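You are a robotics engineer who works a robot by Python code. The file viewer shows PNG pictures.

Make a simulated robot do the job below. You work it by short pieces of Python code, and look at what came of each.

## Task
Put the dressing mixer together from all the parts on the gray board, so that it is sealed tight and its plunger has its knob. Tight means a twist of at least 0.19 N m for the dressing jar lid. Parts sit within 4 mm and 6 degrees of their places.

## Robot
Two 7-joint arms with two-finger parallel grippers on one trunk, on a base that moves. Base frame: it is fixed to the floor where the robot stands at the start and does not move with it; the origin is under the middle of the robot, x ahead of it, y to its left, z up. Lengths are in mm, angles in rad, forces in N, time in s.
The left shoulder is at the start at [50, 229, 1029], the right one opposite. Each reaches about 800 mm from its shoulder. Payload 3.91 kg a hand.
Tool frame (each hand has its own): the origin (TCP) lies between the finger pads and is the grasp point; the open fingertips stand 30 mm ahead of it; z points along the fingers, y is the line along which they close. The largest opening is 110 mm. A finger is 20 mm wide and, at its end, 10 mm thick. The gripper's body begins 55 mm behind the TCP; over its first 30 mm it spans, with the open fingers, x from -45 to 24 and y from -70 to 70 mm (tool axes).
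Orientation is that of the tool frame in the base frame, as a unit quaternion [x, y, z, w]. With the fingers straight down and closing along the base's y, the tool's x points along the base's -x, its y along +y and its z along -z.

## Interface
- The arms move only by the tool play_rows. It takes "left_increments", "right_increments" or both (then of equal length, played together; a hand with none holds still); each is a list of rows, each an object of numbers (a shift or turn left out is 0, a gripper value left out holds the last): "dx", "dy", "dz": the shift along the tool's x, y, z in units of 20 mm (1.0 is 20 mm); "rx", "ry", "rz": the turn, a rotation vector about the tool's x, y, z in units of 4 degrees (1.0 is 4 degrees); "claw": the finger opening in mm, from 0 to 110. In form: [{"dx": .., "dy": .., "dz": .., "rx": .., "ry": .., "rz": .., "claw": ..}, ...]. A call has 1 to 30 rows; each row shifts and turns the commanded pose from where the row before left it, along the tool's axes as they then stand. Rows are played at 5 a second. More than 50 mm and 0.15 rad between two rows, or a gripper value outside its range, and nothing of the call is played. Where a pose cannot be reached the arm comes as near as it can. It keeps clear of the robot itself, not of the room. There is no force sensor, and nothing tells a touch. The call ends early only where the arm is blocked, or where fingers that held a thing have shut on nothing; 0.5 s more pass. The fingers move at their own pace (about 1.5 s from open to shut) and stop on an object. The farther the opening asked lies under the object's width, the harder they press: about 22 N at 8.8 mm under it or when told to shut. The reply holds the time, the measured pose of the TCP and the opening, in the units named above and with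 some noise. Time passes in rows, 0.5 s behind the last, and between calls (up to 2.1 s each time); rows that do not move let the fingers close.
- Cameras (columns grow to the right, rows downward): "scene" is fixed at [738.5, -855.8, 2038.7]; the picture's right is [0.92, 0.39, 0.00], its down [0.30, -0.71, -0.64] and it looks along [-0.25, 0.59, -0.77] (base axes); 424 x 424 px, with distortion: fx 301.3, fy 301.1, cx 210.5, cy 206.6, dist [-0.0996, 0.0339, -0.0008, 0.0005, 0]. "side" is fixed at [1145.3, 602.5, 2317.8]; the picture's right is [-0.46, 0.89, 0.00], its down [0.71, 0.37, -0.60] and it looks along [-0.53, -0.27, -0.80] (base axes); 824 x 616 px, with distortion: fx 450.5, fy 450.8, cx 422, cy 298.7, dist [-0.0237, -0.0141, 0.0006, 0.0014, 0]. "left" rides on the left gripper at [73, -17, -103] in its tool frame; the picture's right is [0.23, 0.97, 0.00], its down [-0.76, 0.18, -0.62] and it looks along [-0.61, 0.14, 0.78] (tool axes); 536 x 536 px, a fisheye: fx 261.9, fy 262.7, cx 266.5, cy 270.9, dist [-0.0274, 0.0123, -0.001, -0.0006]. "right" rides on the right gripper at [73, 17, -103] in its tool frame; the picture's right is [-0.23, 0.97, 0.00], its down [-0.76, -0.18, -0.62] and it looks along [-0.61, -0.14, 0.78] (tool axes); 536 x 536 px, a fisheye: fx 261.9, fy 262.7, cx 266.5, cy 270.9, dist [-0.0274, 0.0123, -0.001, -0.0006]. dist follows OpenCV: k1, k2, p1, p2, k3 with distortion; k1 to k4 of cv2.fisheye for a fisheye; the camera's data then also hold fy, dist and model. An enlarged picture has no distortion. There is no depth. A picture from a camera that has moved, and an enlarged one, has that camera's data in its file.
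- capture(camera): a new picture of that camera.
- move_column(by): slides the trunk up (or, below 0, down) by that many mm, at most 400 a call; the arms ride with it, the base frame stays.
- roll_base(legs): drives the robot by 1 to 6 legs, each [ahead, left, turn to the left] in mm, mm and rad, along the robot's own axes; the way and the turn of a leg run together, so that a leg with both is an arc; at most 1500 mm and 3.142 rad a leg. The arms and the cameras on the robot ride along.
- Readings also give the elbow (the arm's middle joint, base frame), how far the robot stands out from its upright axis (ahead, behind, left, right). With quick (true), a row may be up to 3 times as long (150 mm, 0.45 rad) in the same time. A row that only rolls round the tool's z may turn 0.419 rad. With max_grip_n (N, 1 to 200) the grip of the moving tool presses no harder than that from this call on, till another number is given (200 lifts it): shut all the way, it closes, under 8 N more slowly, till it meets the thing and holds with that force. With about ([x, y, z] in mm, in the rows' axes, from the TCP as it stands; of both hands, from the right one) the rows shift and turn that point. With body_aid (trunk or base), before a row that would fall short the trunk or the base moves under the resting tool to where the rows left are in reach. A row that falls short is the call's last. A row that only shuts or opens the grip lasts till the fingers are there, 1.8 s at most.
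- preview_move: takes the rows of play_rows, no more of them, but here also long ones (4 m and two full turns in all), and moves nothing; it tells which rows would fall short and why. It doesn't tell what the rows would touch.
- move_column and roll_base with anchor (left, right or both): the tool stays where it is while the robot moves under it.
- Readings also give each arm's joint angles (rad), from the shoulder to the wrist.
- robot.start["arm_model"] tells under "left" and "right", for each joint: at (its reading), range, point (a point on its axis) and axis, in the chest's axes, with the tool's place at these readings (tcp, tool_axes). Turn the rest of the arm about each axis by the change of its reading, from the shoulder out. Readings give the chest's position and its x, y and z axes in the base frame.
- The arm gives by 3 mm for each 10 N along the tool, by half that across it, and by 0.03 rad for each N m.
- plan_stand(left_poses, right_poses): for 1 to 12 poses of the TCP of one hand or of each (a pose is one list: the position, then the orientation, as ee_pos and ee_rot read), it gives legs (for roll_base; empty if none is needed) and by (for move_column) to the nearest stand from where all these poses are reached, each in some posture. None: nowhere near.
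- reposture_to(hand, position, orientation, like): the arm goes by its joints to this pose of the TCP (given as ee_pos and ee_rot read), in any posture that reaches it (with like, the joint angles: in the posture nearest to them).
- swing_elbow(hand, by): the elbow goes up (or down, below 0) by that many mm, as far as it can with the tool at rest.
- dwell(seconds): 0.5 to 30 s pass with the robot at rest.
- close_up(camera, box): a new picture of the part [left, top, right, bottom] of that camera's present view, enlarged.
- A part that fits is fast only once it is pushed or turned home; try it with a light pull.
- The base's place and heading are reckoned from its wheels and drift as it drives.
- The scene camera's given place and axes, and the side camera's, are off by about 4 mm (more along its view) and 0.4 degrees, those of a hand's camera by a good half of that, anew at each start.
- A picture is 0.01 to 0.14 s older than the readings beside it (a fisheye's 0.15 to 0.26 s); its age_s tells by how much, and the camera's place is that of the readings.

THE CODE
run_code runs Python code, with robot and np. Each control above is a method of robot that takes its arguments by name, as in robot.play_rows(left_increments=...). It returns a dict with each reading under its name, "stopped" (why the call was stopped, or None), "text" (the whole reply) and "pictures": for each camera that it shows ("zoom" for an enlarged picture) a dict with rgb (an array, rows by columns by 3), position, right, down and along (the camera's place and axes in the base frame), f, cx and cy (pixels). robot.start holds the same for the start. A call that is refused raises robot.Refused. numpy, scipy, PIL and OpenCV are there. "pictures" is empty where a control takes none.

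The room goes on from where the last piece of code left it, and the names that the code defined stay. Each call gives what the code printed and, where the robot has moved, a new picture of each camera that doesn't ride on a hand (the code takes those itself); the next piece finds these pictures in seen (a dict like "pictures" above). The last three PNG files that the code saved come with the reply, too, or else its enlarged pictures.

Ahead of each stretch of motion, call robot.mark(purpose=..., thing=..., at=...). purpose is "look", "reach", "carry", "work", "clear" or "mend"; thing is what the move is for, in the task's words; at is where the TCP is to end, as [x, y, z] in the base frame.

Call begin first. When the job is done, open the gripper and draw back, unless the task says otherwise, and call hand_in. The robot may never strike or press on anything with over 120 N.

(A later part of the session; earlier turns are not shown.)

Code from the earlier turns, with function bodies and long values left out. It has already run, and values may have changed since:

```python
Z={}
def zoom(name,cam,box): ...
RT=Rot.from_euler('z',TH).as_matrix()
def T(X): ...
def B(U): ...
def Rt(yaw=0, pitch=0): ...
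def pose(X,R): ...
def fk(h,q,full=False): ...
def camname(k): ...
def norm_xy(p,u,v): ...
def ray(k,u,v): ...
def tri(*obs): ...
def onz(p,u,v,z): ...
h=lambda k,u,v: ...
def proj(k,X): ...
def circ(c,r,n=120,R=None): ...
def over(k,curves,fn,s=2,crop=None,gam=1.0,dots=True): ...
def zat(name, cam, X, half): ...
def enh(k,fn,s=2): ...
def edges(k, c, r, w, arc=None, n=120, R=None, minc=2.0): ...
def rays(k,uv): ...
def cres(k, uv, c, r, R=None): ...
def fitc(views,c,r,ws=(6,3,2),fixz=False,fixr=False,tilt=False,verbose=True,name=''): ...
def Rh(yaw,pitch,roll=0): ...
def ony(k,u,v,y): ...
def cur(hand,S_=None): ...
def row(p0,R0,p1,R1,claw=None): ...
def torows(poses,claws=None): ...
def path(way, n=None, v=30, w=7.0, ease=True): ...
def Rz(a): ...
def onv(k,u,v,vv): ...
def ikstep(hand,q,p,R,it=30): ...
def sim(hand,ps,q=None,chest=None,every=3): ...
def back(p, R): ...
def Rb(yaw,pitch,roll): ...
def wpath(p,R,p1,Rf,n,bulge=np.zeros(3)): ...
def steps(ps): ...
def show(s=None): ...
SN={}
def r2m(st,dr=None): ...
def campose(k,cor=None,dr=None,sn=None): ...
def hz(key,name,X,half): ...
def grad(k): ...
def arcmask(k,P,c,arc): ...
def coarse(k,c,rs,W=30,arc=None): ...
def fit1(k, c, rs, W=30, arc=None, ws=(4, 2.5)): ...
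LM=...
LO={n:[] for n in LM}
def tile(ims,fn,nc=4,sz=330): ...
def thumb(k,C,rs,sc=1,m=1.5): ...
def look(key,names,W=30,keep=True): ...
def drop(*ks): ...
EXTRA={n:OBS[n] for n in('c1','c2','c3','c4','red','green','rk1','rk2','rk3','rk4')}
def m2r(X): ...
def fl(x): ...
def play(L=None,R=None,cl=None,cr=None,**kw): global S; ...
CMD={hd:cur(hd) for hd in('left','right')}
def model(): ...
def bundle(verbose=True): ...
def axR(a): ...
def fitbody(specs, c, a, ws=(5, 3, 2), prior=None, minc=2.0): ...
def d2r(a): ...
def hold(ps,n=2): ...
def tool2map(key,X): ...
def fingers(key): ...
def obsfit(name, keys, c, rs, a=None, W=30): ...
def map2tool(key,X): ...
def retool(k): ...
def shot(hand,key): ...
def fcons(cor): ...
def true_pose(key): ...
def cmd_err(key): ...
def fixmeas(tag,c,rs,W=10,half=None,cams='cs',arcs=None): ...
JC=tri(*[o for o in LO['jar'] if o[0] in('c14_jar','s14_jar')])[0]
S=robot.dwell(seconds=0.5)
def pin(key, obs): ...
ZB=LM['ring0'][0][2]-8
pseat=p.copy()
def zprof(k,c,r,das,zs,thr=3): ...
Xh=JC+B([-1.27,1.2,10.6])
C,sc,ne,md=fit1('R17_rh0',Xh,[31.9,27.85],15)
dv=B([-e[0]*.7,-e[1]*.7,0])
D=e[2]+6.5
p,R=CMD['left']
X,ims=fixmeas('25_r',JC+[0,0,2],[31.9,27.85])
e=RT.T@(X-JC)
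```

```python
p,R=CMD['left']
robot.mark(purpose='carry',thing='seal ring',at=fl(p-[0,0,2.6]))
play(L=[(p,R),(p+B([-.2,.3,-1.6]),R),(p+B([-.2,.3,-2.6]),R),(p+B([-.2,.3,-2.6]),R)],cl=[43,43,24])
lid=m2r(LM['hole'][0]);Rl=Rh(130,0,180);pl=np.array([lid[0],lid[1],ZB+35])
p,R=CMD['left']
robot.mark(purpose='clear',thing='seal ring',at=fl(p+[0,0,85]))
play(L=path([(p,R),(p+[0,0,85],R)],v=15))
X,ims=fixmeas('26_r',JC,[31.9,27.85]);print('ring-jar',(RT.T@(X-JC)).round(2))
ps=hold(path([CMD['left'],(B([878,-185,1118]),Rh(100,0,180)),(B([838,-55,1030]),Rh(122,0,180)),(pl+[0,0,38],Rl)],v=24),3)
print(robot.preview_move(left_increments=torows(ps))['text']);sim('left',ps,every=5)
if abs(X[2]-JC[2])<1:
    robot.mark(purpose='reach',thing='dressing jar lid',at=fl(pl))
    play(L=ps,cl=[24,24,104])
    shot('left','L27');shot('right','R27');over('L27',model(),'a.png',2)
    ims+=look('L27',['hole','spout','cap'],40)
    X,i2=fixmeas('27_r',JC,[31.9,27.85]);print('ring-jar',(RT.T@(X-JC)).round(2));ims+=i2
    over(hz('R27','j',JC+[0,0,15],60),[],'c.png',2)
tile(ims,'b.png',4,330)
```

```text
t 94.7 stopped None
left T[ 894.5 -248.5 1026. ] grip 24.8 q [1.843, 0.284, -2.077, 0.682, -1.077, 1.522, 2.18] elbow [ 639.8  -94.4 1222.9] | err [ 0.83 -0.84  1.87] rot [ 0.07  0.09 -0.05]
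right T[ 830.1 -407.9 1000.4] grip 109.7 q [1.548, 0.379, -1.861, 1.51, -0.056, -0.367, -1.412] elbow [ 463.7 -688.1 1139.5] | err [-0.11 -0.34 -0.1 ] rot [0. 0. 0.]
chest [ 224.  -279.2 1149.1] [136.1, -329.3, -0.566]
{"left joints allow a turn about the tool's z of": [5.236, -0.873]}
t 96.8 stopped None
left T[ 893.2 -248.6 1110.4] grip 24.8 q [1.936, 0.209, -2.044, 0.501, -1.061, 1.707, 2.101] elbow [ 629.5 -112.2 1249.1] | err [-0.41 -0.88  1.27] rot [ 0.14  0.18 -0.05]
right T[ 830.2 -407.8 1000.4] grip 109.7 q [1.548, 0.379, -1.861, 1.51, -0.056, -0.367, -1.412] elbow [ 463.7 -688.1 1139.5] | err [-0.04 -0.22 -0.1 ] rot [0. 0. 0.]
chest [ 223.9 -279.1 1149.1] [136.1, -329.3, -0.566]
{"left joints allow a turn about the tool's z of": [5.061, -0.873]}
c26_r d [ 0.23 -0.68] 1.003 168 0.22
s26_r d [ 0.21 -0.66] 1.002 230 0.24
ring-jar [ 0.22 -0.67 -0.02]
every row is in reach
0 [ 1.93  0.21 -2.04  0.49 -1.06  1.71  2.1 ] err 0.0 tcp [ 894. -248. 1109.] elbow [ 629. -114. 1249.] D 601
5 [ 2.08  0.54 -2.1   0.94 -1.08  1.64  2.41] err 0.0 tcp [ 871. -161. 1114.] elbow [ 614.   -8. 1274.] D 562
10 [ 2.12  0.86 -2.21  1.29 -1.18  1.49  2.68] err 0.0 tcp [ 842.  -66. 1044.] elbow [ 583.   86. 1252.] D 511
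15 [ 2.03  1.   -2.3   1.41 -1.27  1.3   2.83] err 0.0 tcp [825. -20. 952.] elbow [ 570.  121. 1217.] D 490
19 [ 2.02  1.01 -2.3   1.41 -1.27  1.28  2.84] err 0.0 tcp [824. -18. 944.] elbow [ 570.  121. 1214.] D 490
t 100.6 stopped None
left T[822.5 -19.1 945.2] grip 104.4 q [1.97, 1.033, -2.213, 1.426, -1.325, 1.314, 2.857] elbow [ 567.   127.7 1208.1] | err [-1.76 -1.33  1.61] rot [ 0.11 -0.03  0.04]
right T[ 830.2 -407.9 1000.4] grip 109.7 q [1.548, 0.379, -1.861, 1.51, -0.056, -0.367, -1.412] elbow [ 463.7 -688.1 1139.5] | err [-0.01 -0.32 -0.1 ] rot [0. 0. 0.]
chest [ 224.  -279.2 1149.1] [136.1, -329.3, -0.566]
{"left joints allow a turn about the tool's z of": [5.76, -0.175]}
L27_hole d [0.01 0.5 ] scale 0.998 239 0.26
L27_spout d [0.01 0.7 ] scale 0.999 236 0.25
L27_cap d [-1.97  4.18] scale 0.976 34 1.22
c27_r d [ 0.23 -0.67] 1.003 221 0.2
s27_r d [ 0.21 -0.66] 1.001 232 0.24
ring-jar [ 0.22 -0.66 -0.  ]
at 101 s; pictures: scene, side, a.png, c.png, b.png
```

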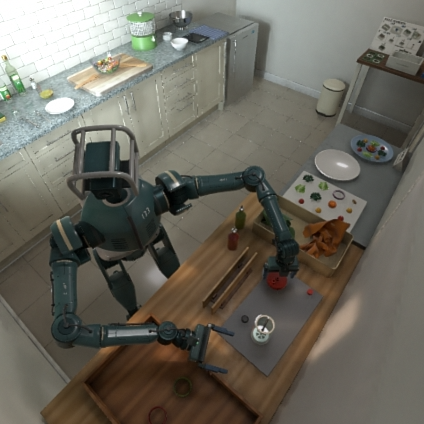

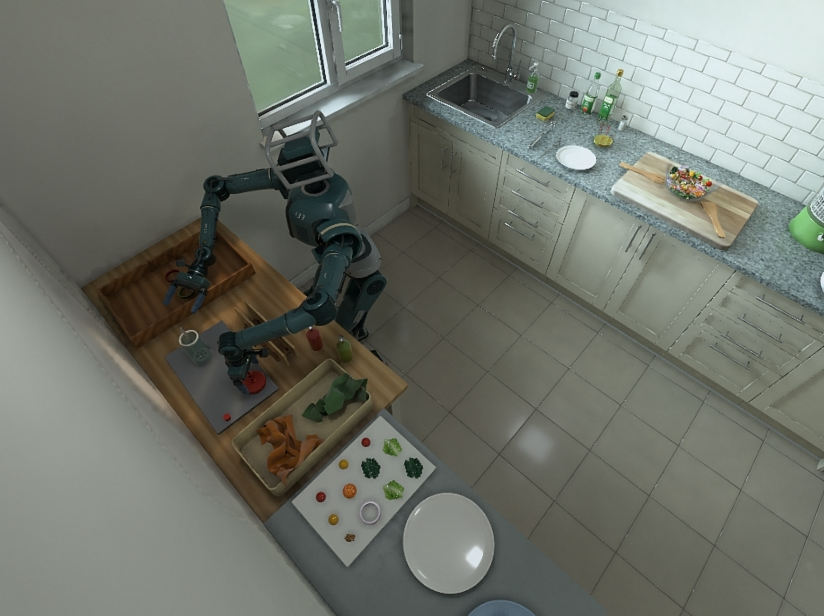

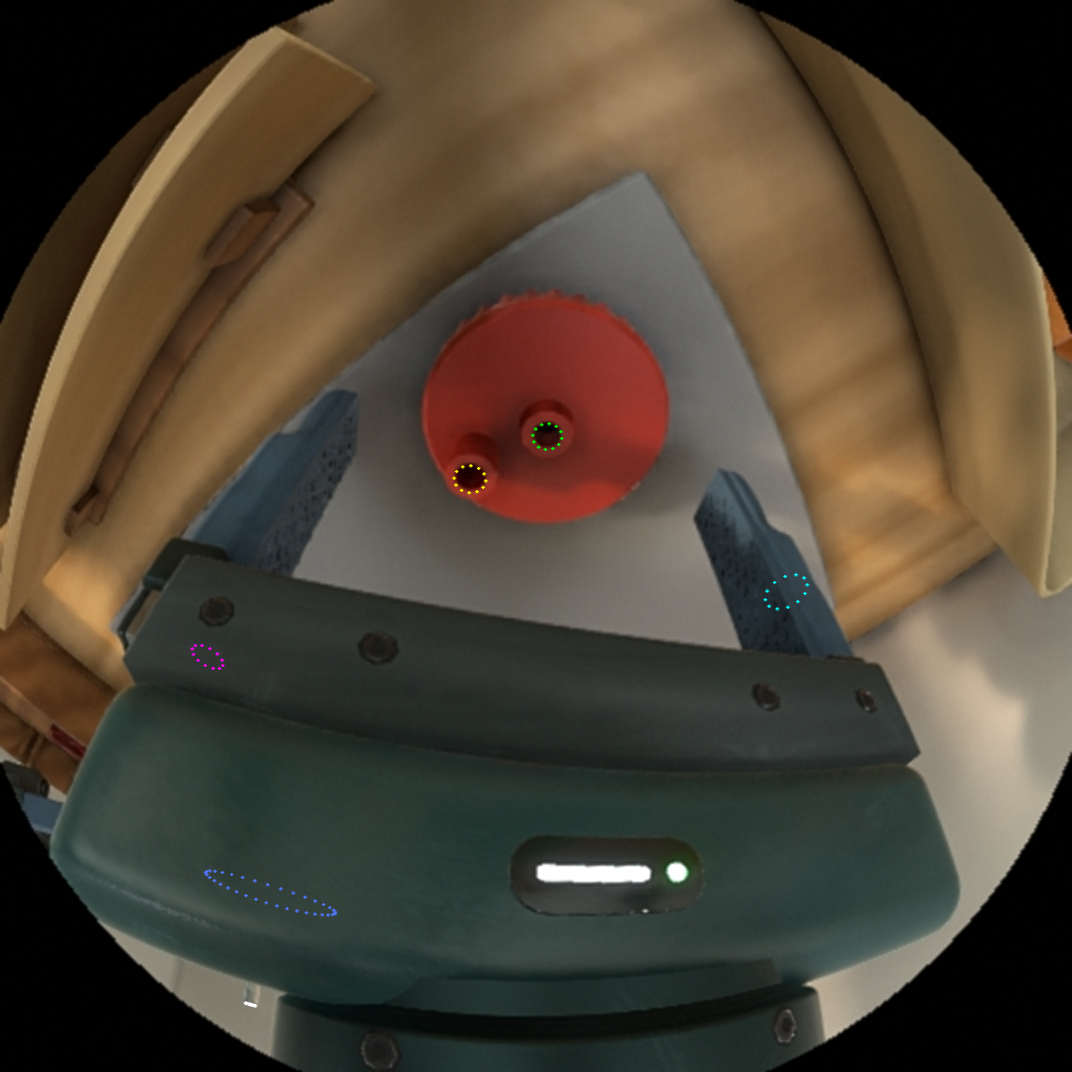

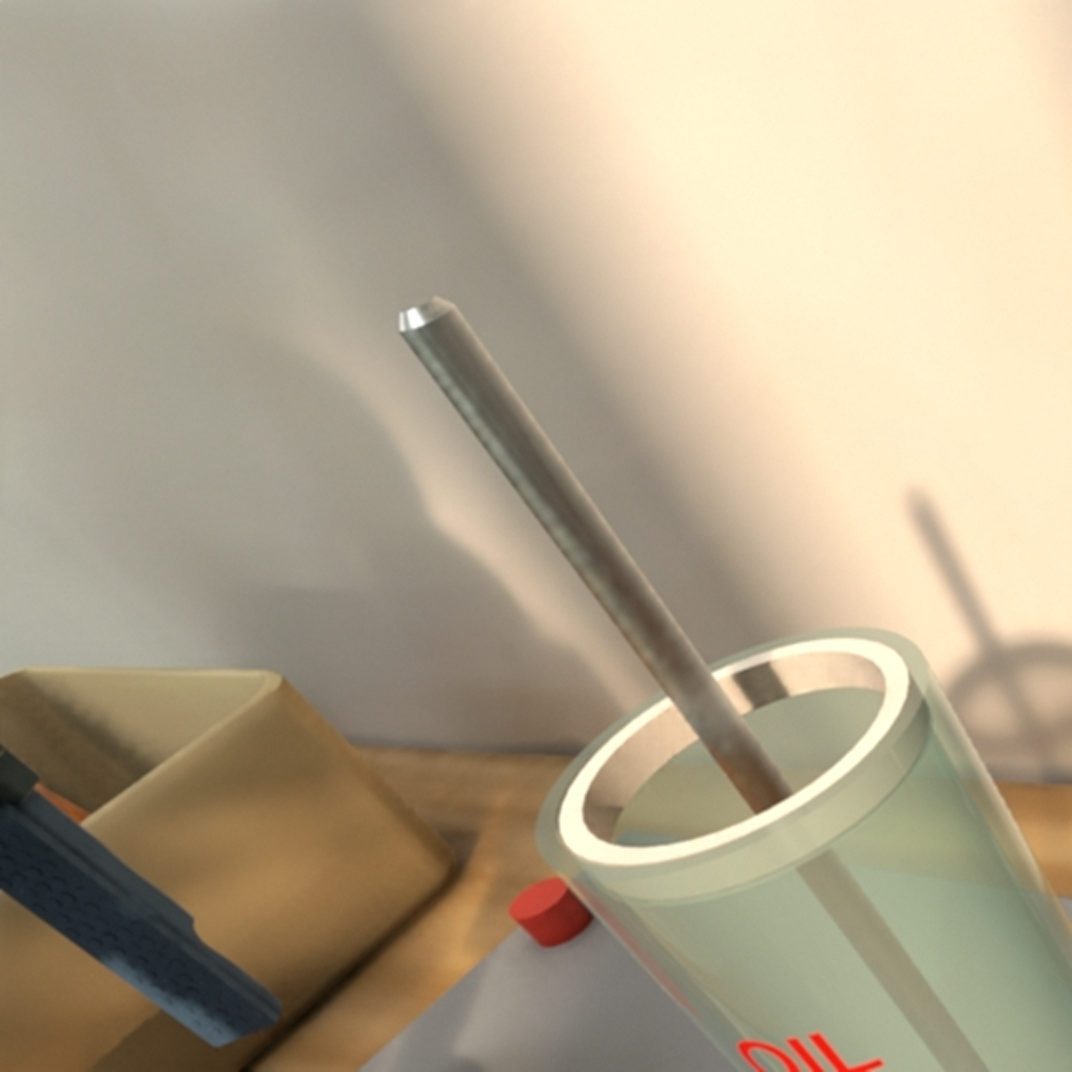

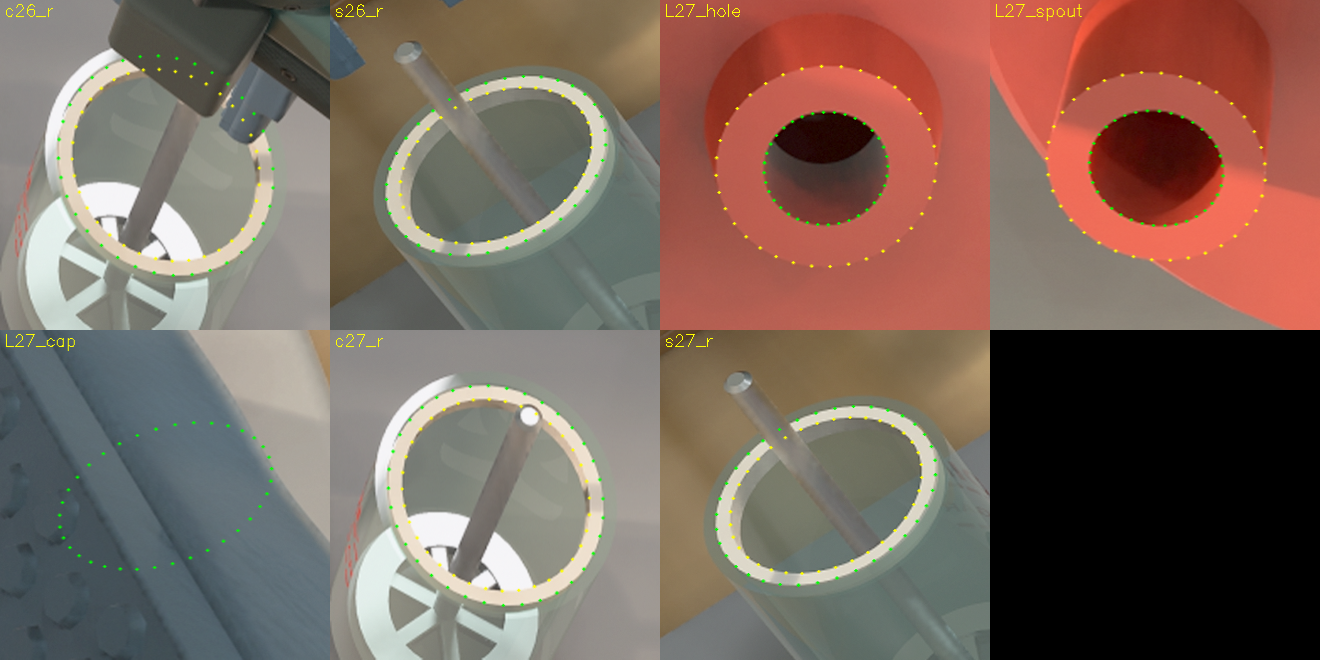

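```python
drop('L27_cap')
pin('L27',[(k,u,v,LM[n][0]) for n in('hole','spout') for k,u,v in LO[n] if k.startswith('L27')]);cmd_err('L27')
ht=map2tool('L27',LM['hole'][0]);print('boss top in tool',ht)
RODc,ims=fixmeas('27_rod',JC+[0,0,64],[2.5],8,cams='c');print('rod-jar',RT.T@(RODc-JC))
Xd,i2=fixmeas('27_d',JC+[0,0,-114],[29.35],6);print('disc-jar',RT.T@(Xd-JC));ims+=i2
for cc in 'cs':
    C,sc,ne,md=fit1(cc+'27_r',JC,[35.9],0,ws=(2.5,2));print(cc,'jar now',RT.T@(C-JC),sc,ne,md)
tile(ims,'a.png',3)
jar=m2r(JC);Rg=Rh(38,76,180);ad=B([np.cos(np.radians(38)),np.sin(np.radians(38)),0]);pg=np.array([jar[0],jar[1],923])-10*Rg[:,2]
preR=pg-75*ad+[0,0,25]
psR=path([CMD['right'],(preR,Rg),(pg,Rg)],v=14);sim('right',psR)
print(robot.preview_move(right_increments=torows(psR))['text'])
for p,R in psR[::2]: print(T(p),T(p+30*R[:,2]+60*R[:,1]),T(p+30*R[:,2]-60*R[:,1]),T(p-190*R[:,2]),T(p-55*R[:,2]-45*R[:,0]))
print([T(m2r(tri(*EXTRA[n])[0])) for n in('rk3','rk4')])
```

```text
L27 true-cmd [-2.21 -2.07  0.15] [ 0.   -0.2   0.01] read-cmd [-1.76 -1.33  1.61]
boss top in tool [ 0.265  2.903 45.023]
c27_rod d [0.15 0.48] 1.005 120 0.03
rod-jar [ 0.147  0.482 64.   ]
c27_d d [0.02 0.31] 1.006 113 0.23
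s27_d d [ 0.15 -0.61] 1.004 115 0.02
disc-jar [   0.119    0.039 -113.182]
c jar now [ 0.004 -0.322  0.   ] 1.0031612154124543 109 0.20375913188320366
s jar now [ 0.023 -0.287  0.   ] 1.0015907596037483 101 0.1704032448341397
0 [ 1.55  0.38 -1.86  1.51 -0.06 -0.36 -1.41] err 0.0 tcp [ 830. -408. 1000.] elbow [ 460. -691. 1137.] D 471
3 [ 1.51  0.33 -1.84  1.5  -0.1  -0.37 -1.41] err 0.0 tcp [ 824. -378.  988.] elbow [ 468. -678. 1124.] D 473
6 [ 1.44  0.25 -1.81  1.44 -0.15 -0.34 -1.42] err 0.0 tcp [ 821. -339.  971.] elbow [ 478. -657. 1105.] D 484
9 [ 1.38  0.18 -1.78  1.34 -0.22 -0.26 -1.42] err 0.0 tcp [ 825. -308.  955.] elbow [ 485. -633. 1086.] D 503
12 [ 1.32  0.08 -1.75  1.19 -0.26 -0.2  -1.42] err 0.0 tcp [ 839. -283.  941.] elbow [ 492. -604. 1070.] D 527
15 [ 1.26 -0.09 -1.68  0.89 -0.31 -0.07 -1.44] err 0.0 tcp [ 873. -260.  929.] elbow [ 499. -552. 1054.] D 568
17 [ 1.23 -0.16 -1.63  0.74 -0.34  0.01 -1.46] err 0.0 tcp [ 887. -253.  925.] elbow [ 499. -528. 1048.] D 583
every row is in reach
[ 830.2 -407.5 1000.5] [ 883.1 -448.1  992.8] [ 829.2 -340.9  992.8] [ 666.1 -490.  1049.2] [ 772.4 -436.6  971.1]
[ 826.5 -392.6  994.2] [ 880.2 -432.   986.5] [ 824.  -326.   986.6] [ 664.2 -478.7 1042.6] [ 769.3 -422.9  964.7]
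[ 821.9 -364.4  982.2] [ 877.3 -401.4  974.6] [ 816.5 -298.   974.7] [ 663.3 -457.6 1030. ] [ 766.2 -397.1  952.5]
[ 820.8 -339.1  970.9] [ 877.8 -373.6  963.4] [ 812.5 -272.9  963.5] [ 666.4 -439.2 1018.1] [ 766.7 -374.1  941. ]
[ 822.9 -317.2  960.3] [ 881.4 -349.2  953. ] [ 811.7 -251.4  953. ] [ 672.8 -424.1 1006.9] [ 770.4 -354.5  930.2]
[ 827.6 -299.5  950.5] [ 887.5 -328.9  943.3] [ 813.6 -234.3  943.3] [ 682.3 -413.   996.5] [ 777.  -339.1  920.2]
[ 839.3 -283.4  941.4] [ 899.2 -312.8  934.2] [ 825.3 -218.2  934.2] [ 694.1 -396.9  987.4] [ 788.7 -323.   911.1]
[ 860.3 -267.2  933.1] [ 920.2 -296.5  925.8] [ 846.3 -202.   925.8] [ 715.1 -380.7  979. ] [ 809.7 -306.7  902.7]
[ 882.1 -255.3  926.6] [ 942.  -284.6  919.4] [ 868.1 -190.1  919.4] [ 736.9 -368.8  972.6] [ 831.5 -294.8  896.3]
[array([ 657.1, -298.3,  937.8]), array([ 701.1, -298.4,  937.3])]
at 101 s; pictures: scene, side, a.png
```

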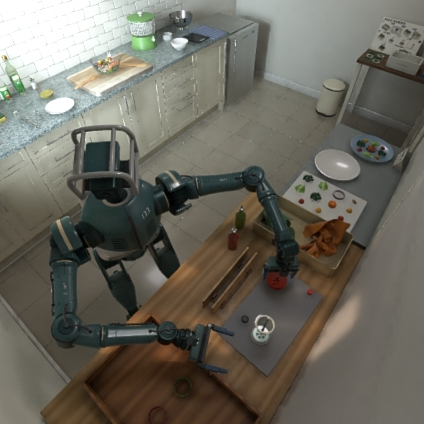

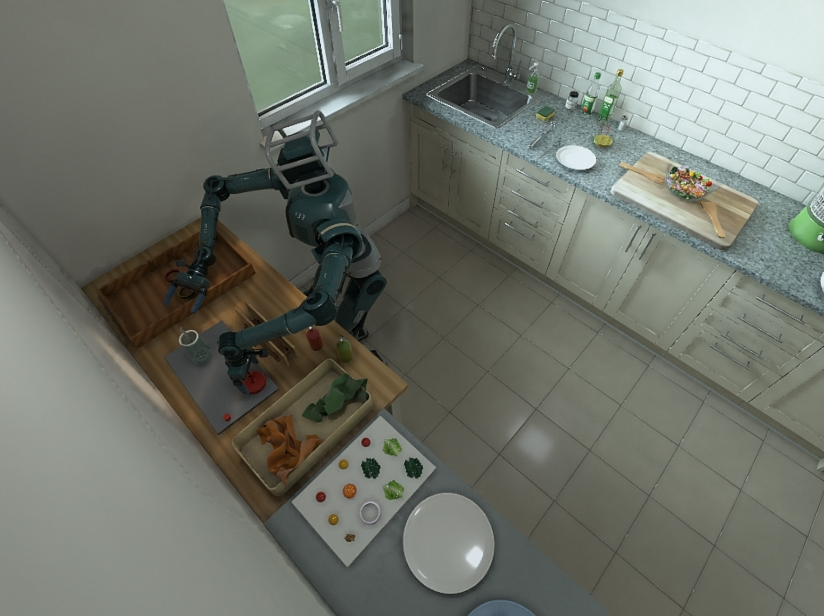

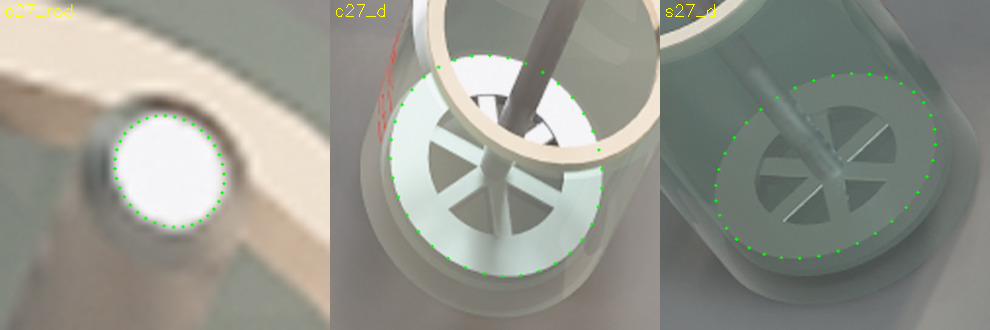

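```python
ROD=JC+B([.12,.08,65.1]);JN=JC+B([0,-.3,0])
p,R=CMD['left'];tgt=p+R@np.array([ht[0],ht[1]*.85,38.1])
robot.mark(purpose='reach',thing='dressing jar lid',at=fl(tgt))
play(L=path([(p,R),(tgt,R)],n=6),cl=[104]*4+[94])
play(L=[CMD['left']]*2,cl=70)
shot('left','L28');ims=look('L28',['hole','spout'],40,keep=False)
C=fit1('L28_hole',*LM['hole'],40)[0];print('boss in tool',map2tool('L28',C))
for n in('hole','spout'): LO[n+'0']=LO.pop(n);LM[n+'0']=LM.pop(n)
p,R=CMD['left'];rr=m2r(ROD);pj=np.array([rr[0],rr[1],1110.])
ps=hold(path([(p,R),(p+B([2,-6,60]),R),(B([860,-130,1106]),R),(B([884,-212,1123]),R),(pj,R)],v=22),4)
print(robot.preview_move(left_increments=torows(ps))['text'])
if S['left_grip_width']>77:
    robot.mark(purpose='carry',thing='dressing jar lid',at=fl([rr[0],rr[1],1024]))
    play(L=ps)
    shot('left','L29');shot('right','R29');over('L29',model(),'a.png',2);over(hz('R29','j',ROD,65),[circ(ROD,2.5,12)],'b.png',2)
    zat('s29_l','side',ROD+[0,0,20],70);zat('c29_l','scene',ROD+[0,0,20],70);tile([Z['s29_l']['rgb'][:,105:718],Z['c29_l']['rgb']],'c.png',2,613)
```

```text
t 102.1 stopped None
left T[826.  -17.6 905.8] grip 94.5 q [1.85, 1.028, -2.168, 1.391, -1.358, 1.251, 2.848] elbow [ 576.4  120.6 1187.8] | err [ 0.04 -1.6   0.31] rot [ 0.11 -0.03  0.04]
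right T[ 830.2 -407.8 1000.3] grip 109.7 q [1.552, 0.379, -1.862, 1.51, -0.052, -0.367, -1.412] elbow [ 463.7 -688.1 1139.5] | err [-0.04 -0.22 -0.2 ] rot [0. 0. 0.]
chest [ 224.7 -279.3 1148.8] [136.1, -329.3, -0.566]
{"left joints allow a turn about the tool's z of": [5.76, -0.175]}
t 102.9 stopped None
left T[825.8 -17.7 906. ] grip 80.5 q [1.852, 1.028, -2.168, 1.393, -1.358, 1.251, 2.848] elbow [ 576.4  120.6 1187.8] | err [-0.12 -1.75  0.51] rot [ 0.11 -0.03  0.04]
right T[ 830.1 -407.9 1000.4] grip 109.7 q [1.552, 0.379, -1.862, 1.51, -0.054, -0.367, -1.412] elbow [ 463.7 -688.1 1139.5] | err [-0.11 -0.34 -0.1 ] rot [0. 0. 0.]
chest [ 224.6 -279.4 1148.8] [136.1, -329.3, -0.566]
{"left joints allow a turn about the tool's z of": [5.76, -0.175]}
L28_hole d [0.72 1.24] scale 1.001 240 0.28
L28_spout d [0.66 1.43] scale 1.0 236 0.25
boss in tool [0.674 0.04  6.599]
every row is in reach
t 107.6 stopped None
left T[ 895.2 -247.9 1111.2] grip 80.5 q [1.908, 0.195, -1.955, 0.45, -1.15, 1.735, 2.787] elbow [ 630.8 -118.1 1244.8] | err [ 0.7  -0.77  1.2 ] rot [ 0.11 -0.03  0.04]
right T[ 830.2 -407.9 1000.3] grip 109.7 q [1.546, 0.379, -1.861, 1.51, -0.058, -0.367, -1.412] elbow [ 463.7 -688.1 1139.5] | err [-0.01 -0.32 -0.2 ] rot [0. 0. 0.]
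chest [ 223.7 -278.8 1149.3] [136.1, -329.3, -0.566]
{"left joints allow a turn about the tool's z of": [5.76, -0.175]}
at 108 s; pictures: scene, side, a.png, b.png, c.png
```

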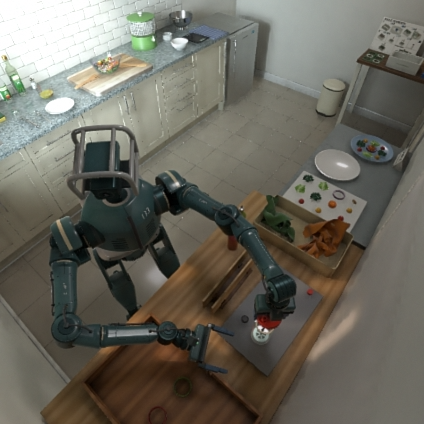

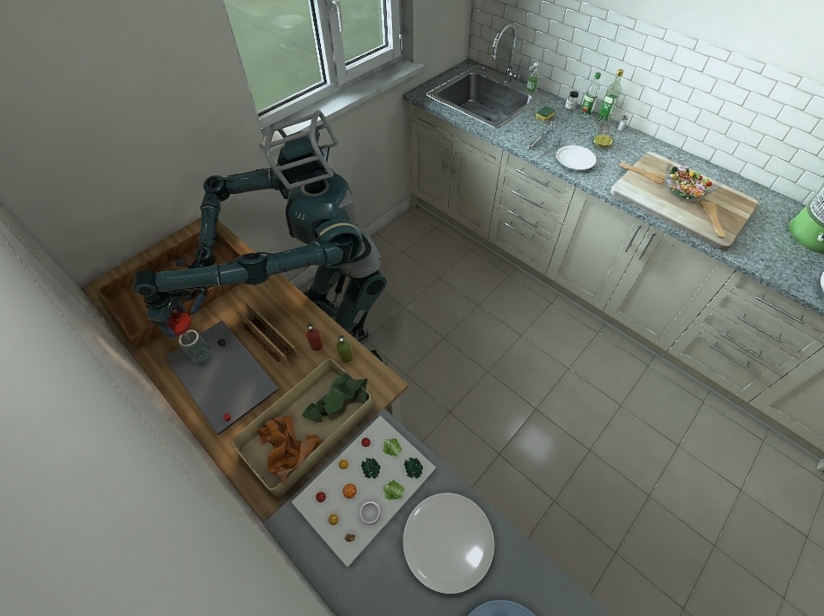

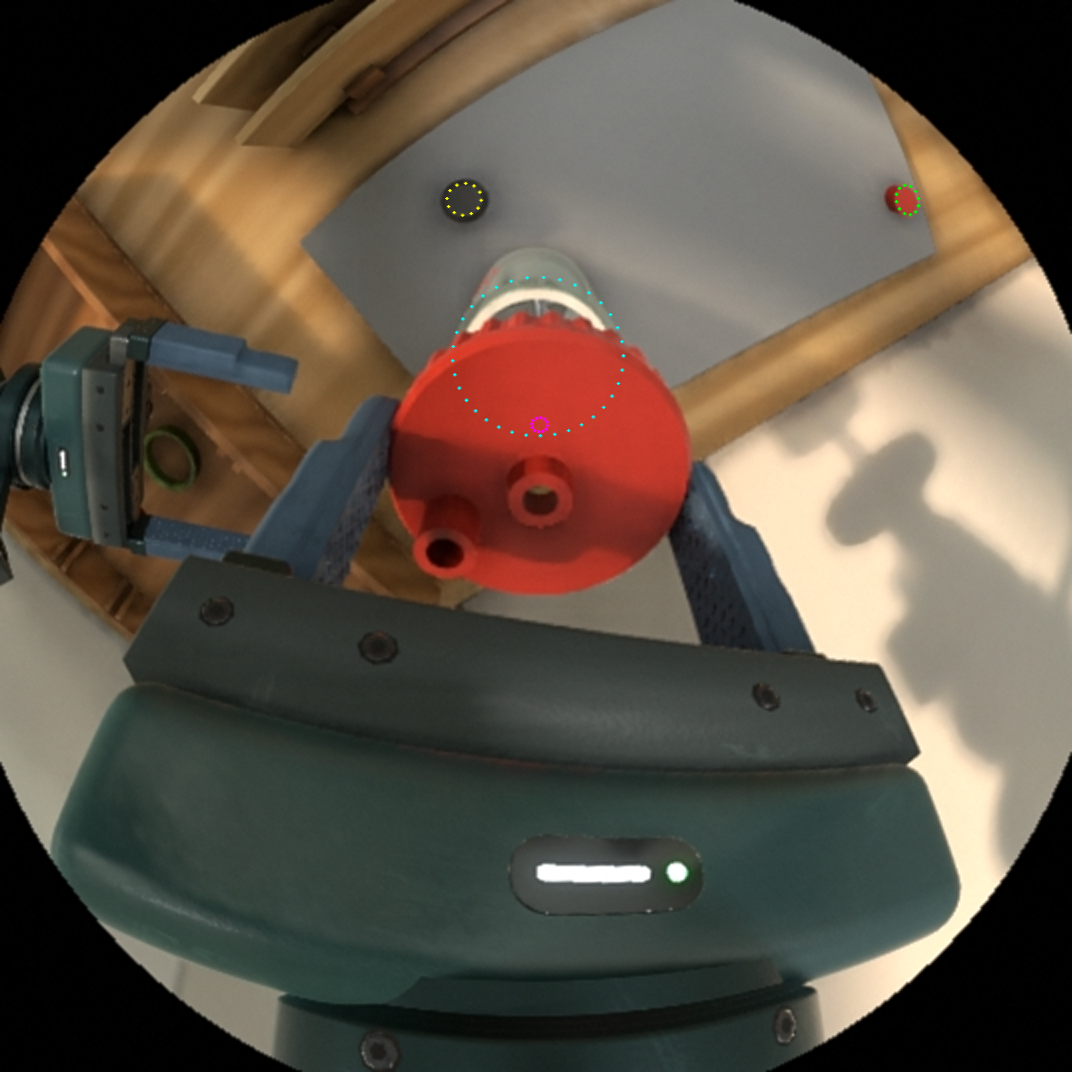

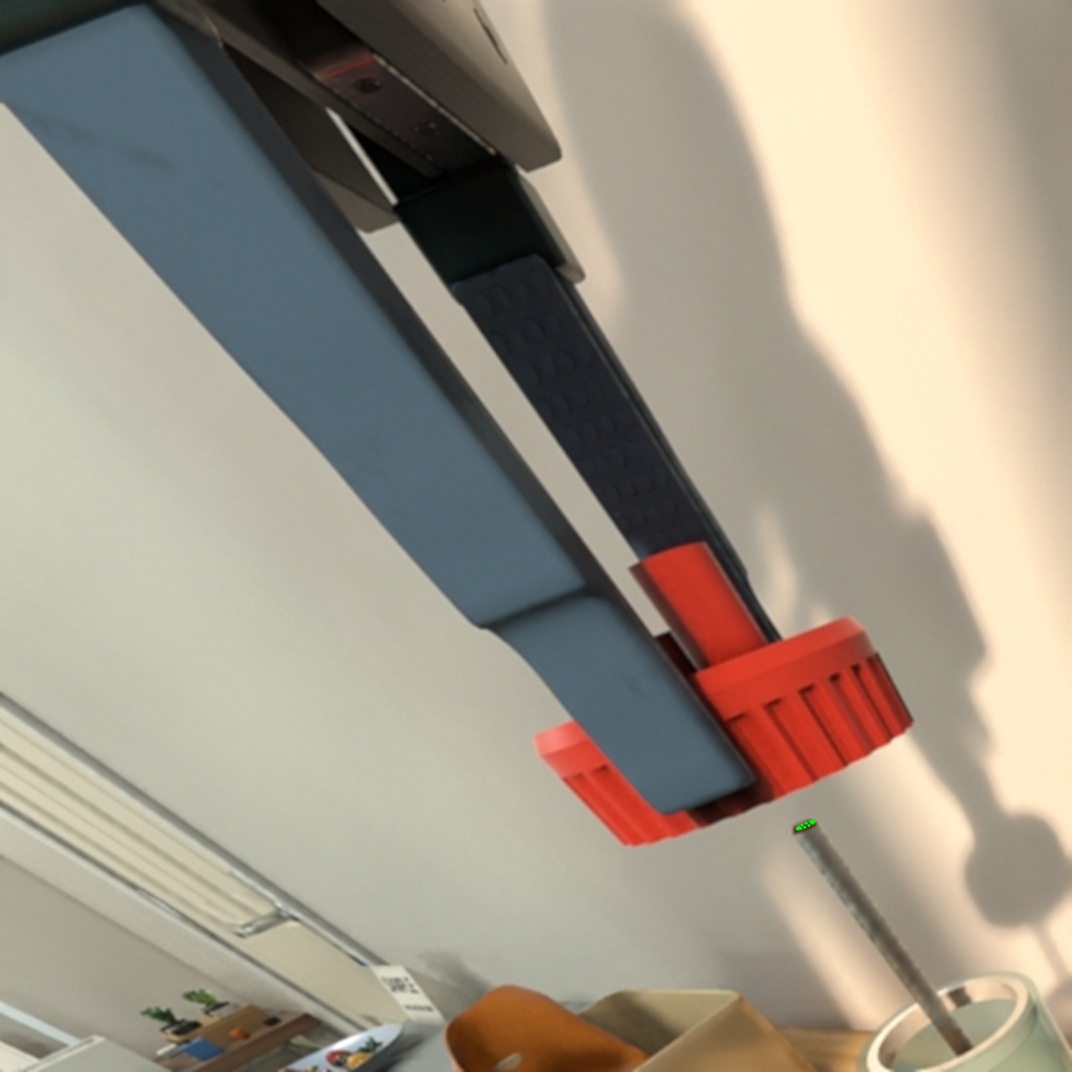

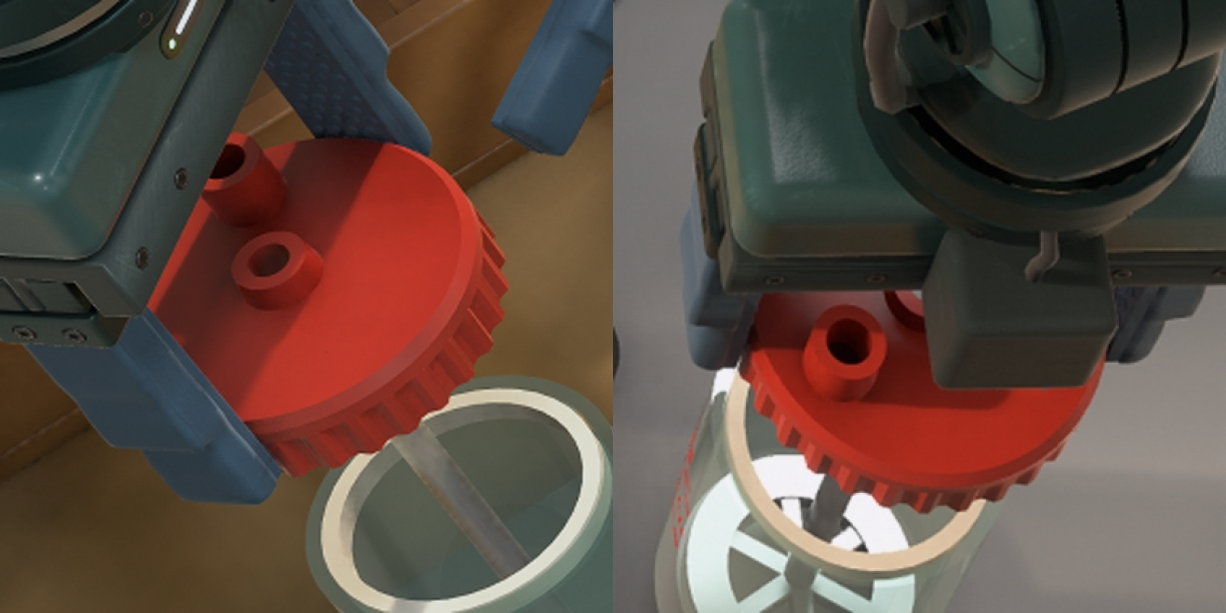

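```python
SV=LM['spout0'][0]-LM['hole0'][0]
def lidmeas(tag,c,sv,W=14):
    A=np.zeros((3,3));b_=np.zeros(3);ims=[]
    for cc,off,rs in(('s',np.zeros(3),[4.5,8]),('c',sv,[4.9,8])):
        k=cc+tag;zat(k,camname(k),c+off,45);C,sc,ne,md=fit1(k,c+off,rs,W);print(k,(RT.T@(C-c-off))[:2].round(2),round(sc,3),ne,round(md,2))
        o,d=ray(k,*proj(k,C)[0]);M=np.eye(3)-np.outer(d,d);A+=M;b_+=M@(o-off);ims.append(thumb(k,C,rs,sc,2.2))
    return np.linalg.solve(A,b_),ims
X,ims=lidmeas('29_b',np.array([ROD[0],ROD[1],1103.5]),SV);e=RT.T@(X-ROD);print('boss-rod',e.round(2))
p,R=CMD['left'];dv=B([-e[0],-e[1],0]);D=e[2]-16
if np.hypot(*e[:2])<5:
    play(L=hold([(p,R)]+[(p+dv*min(1,2*f)-[0,0,D*f],R) for f in(.15,.42,.7,.9,1)],4))
    X,i2=lidmeas('30_b',ROD+[0,0,16],SV);e=RT.T@(X-ROD);print('boss-rod',e.round(2));ims+=i2
tile(ims,'a.png',4,330)
shot('left','L30');over(hz('L30','b',X,16),[],'b.png',1.5,gam=.6)
```

```text
s29_b [ 0.48 -1.96] 1.0 238 0.03
c29_b [ 0.54 -0.96] 1.0 229 0.01
boss-rod [ 0.55 -1.25 38.46]
t 109.5 stopped None
left T[ 894.8 -247.1 1088.6] grip 80.5 q [1.892, 0.251, -1.955, 0.565, -1.155, 1.676, 2.838] elbow [ 633.7 -101.6 1241.4] | err [ 0.81 -1.21  1.06] rot [ 0.11 -0.03  0.04]
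right T[ 830.2 -407.9 1000.3] grip 109.7 q [1.546, 0.379, -1.861, 1.51, -0.058, -0.367, -1.412] elbow [ 463.7 -688.1 1139.5] | err [-0.01 -0.32 -0.2 ] rot [0. 0. 0.]
chest [ 223.7 -278.8 1149.3] [136.1, -329.3, -0.566]
{"left joints allow a turn about the tool's z of": [5.76, -0.175]}
s30_b [-0.18  1.08] 0.997 240 0.04
c30_b [-0.13  0.4 ] 1.001 227 0.01
boss-rod [-0.18  0.6  15.47]
at 110 s; pictures: scene, side, a.png, b.png
```

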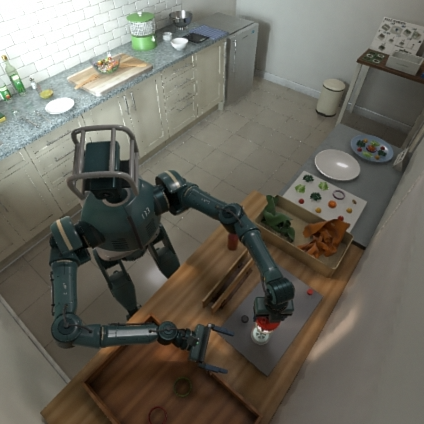

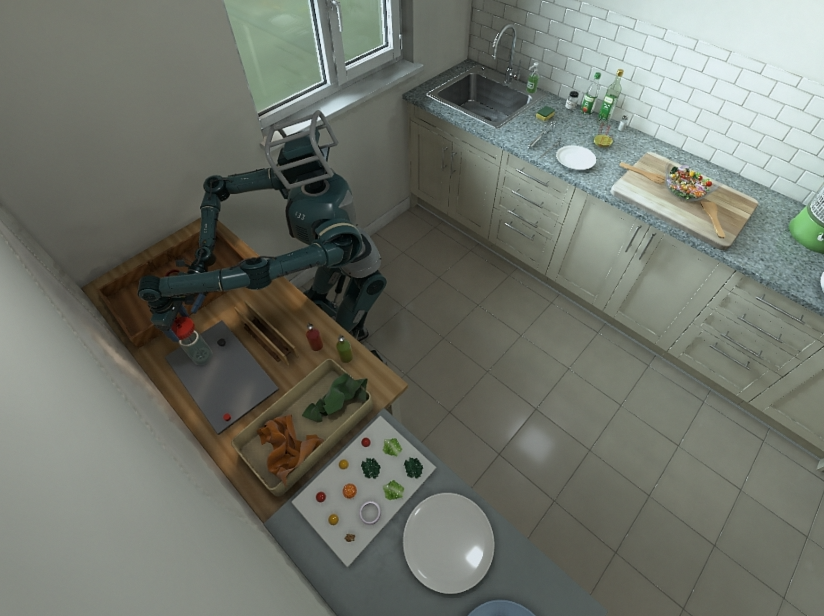

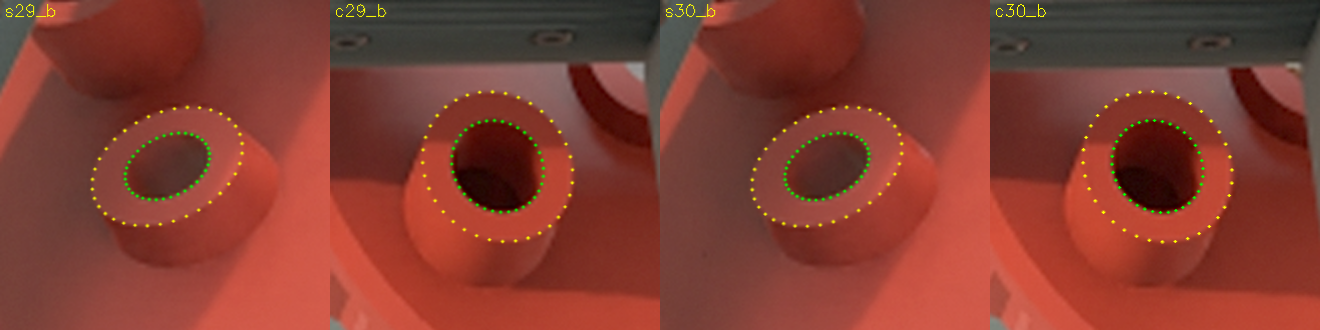

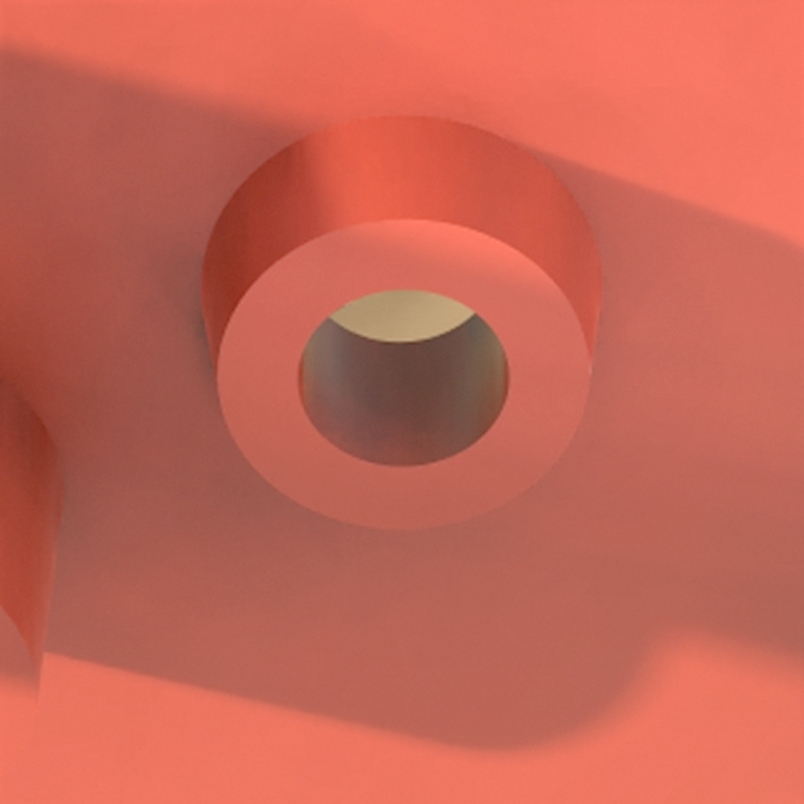

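```python
p,R=CMD['left'];dv=B([-e[0],-e[1],0])*.8
play(L=hold([(p,R)]+[(p+dv-[0,0,z],R) for z in(1.5,4,7,10,14,18,21)],3))
X,ims=lidmeas('31_b',ROD+[0,0,-5.5],SV);e=RT.T@(X-ROD);print('boss-rod',e.round(2))
if abs(e[2]+5.5)<2.5 and S['stopped'] is None:
    e=RT.T@(X-JN);p,R=CMD['left'];dv=B([-e[0],-e[1],0])*.6;D=e[2]-28.1-3
    play(L=hold([(p,R)]+[(p+dv*min(1,2*f)-[0,0,D*f],R) for f in(.12,.36,.62,.86,1)],4))
    X,i2=lidmeas('32_b',JN+[0,0,31],SV);e=RT.T@(X-JN);print('boss-jar',e.round(2));ims+=i2
tile(ims,'a.png',4,330)
shot('right','R32');over(hz('R32','j',JN+[0,0,15],55),[],'b.png',2)
```

```text
t 111.6 stopped None
left T[ 895.3 -247.6 1068.5] grip 80.5 q [1.869, 0.279, -1.958, 0.63, -1.162, 1.63, 2.868] elbow [ 637.9  -94.8 1230.2] | err [ 1.21 -1.2   1.96] rot [ 0.11 -0.03  0.04]
right T[ 830.2 -407.9 1000.3] grip 109.7 q [1.546, 0.379, -1.861, 1.51, -0.058, -0.367, -1.412] elbow [ 463.7 -688.1 1139.5] | err [-0.01 -0.32 -0.2 ] rot [0. 0. 0.]
chest [ 223.7 -278.8 1149.3] [136.1, -329.3, -0.566]
{"left joints allow a turn about the tool's z of": [5.76, -0.175]}
s31_b [-0.6   0.51] 0.997 192 0.24
c31_b [-0.55  0.43] 1.002 228 0.04
boss-rod [-0.58  0.45 -5.56]
t 113.5 stopped None
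left T[ 895.  -248.1 1039.6] grip 80.5 q [1.831, 0.298, -1.963, 0.677, -1.175, 1.574, 2.89] elbow [ 639.7  -87.3 1220.7] | err [ 0.56 -1.22  1.5 ] rot [ 0.11 -0.03  0.04]
right T[ 830.2 -407.9 1000.3] grip 109.7 q [1.546, 0.379, -1.861, 1.51, -0.058, -0.367, -1.412] elbow [ 463.7 -688.1 1139.5] | err [-0.01 -0.32 -0.2 ] rot [0. 0. 0.]
chest [ 223.7 -278.8 1149.3] [136.1, -329.3, -0.566]
{"left joints allow a turn about the tool's z of": [5.934, -0.175]}
s32_b [-0.04 -0.22] 0.997 166 0.39
c32_b [-0.03 -0.25] 1.001 228 0.03
boss-jar [-0.03 -0.24 30.98]
at 114 s; pictures: scene, side, a.png, b.png
```

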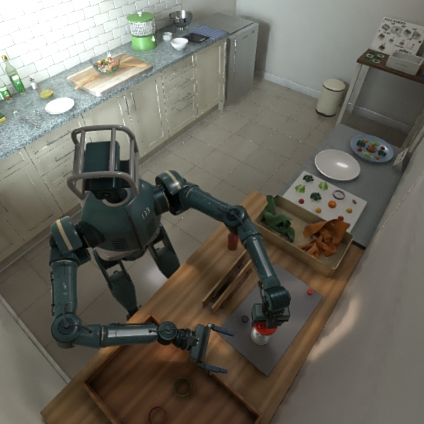

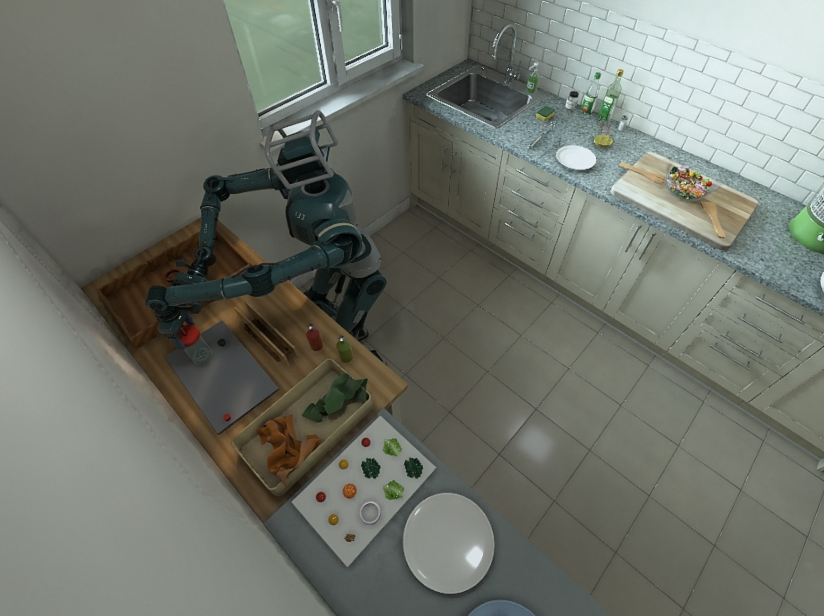

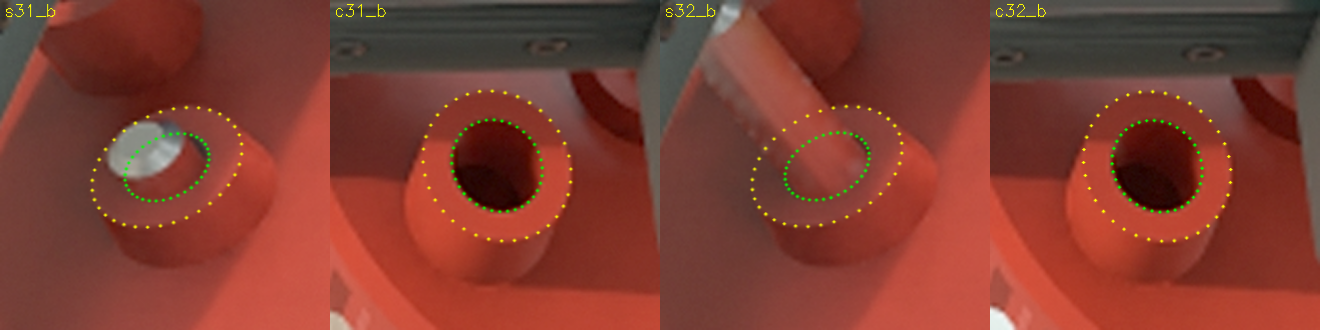

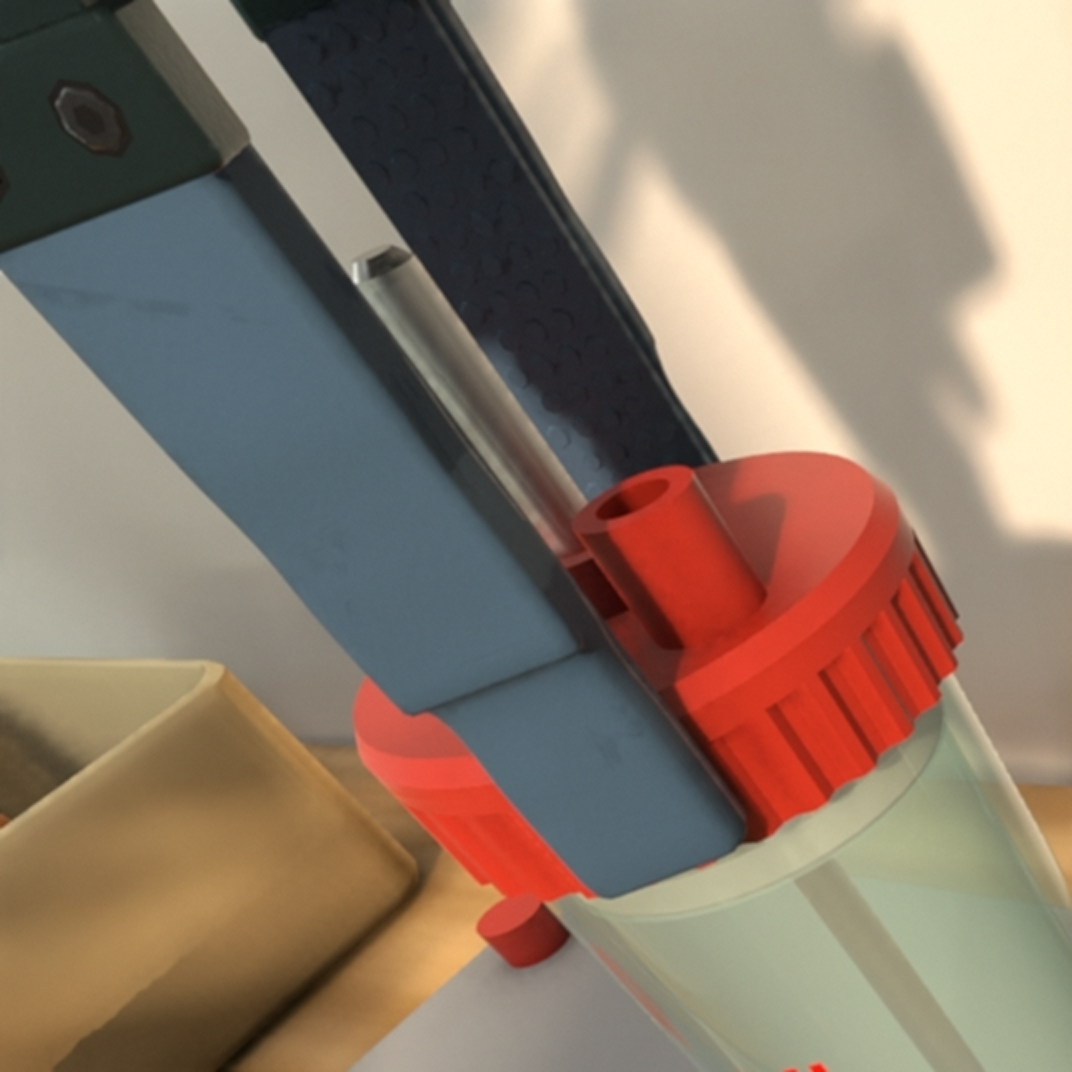

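```python
p,R=CMD['left'];dv=B([0,.15,0])
play(L=hold([(p,R)]+[(p+dv-[0,0,z],R) for z in(1.5,4,7,10,12.5,14)],4))
X,ims=lidmeas('33_b',JN+[0,0,17.5],SV,16);e=RT.T@(X-JN);print('boss-jar',e.round(2))
tile(ims,'a.png',2,330)
shot('right','R33');over(hz('R33','j',JN+[0,0,15],55),[],'b.png',2)
```

```text
t 115.6 stopped None
left T[ 896.4 -247.  1028.6] grip 80.5 q [1.817, 0.311, -1.965, 0.698, -1.18, 1.55, 2.899] elbow [ 640.1  -82.  1215.5] | err [ 2.01 -0.23  4.5 ] rot [ 0.04 -0.25  0.14]
right T[ 829.7 -407.9 1000.5] grip 109.7 q [1.546, 0.379, -1.861, 1.508, -0.058, -0.367, -1.412] elbow [ 463.7 -688.1 1139.5] | err [-0.52 -0.36  0.  ] rot [0. 0. 0.]
chest [ 223.5 -278.8 1149.9] [136.1, -329.3, -0.566]
{"left joints allow a turn about the tool's z of": [5.934, -0.175]}
s33_b [-0.33 -2.06] 1.004 154 0.28
c33_b [-0.47  1.68] 1.003 227 0.03
boss-jar [-0.24  0.62 20.55]
at 116 s; pictures: scene, side, a.png, b.png
```

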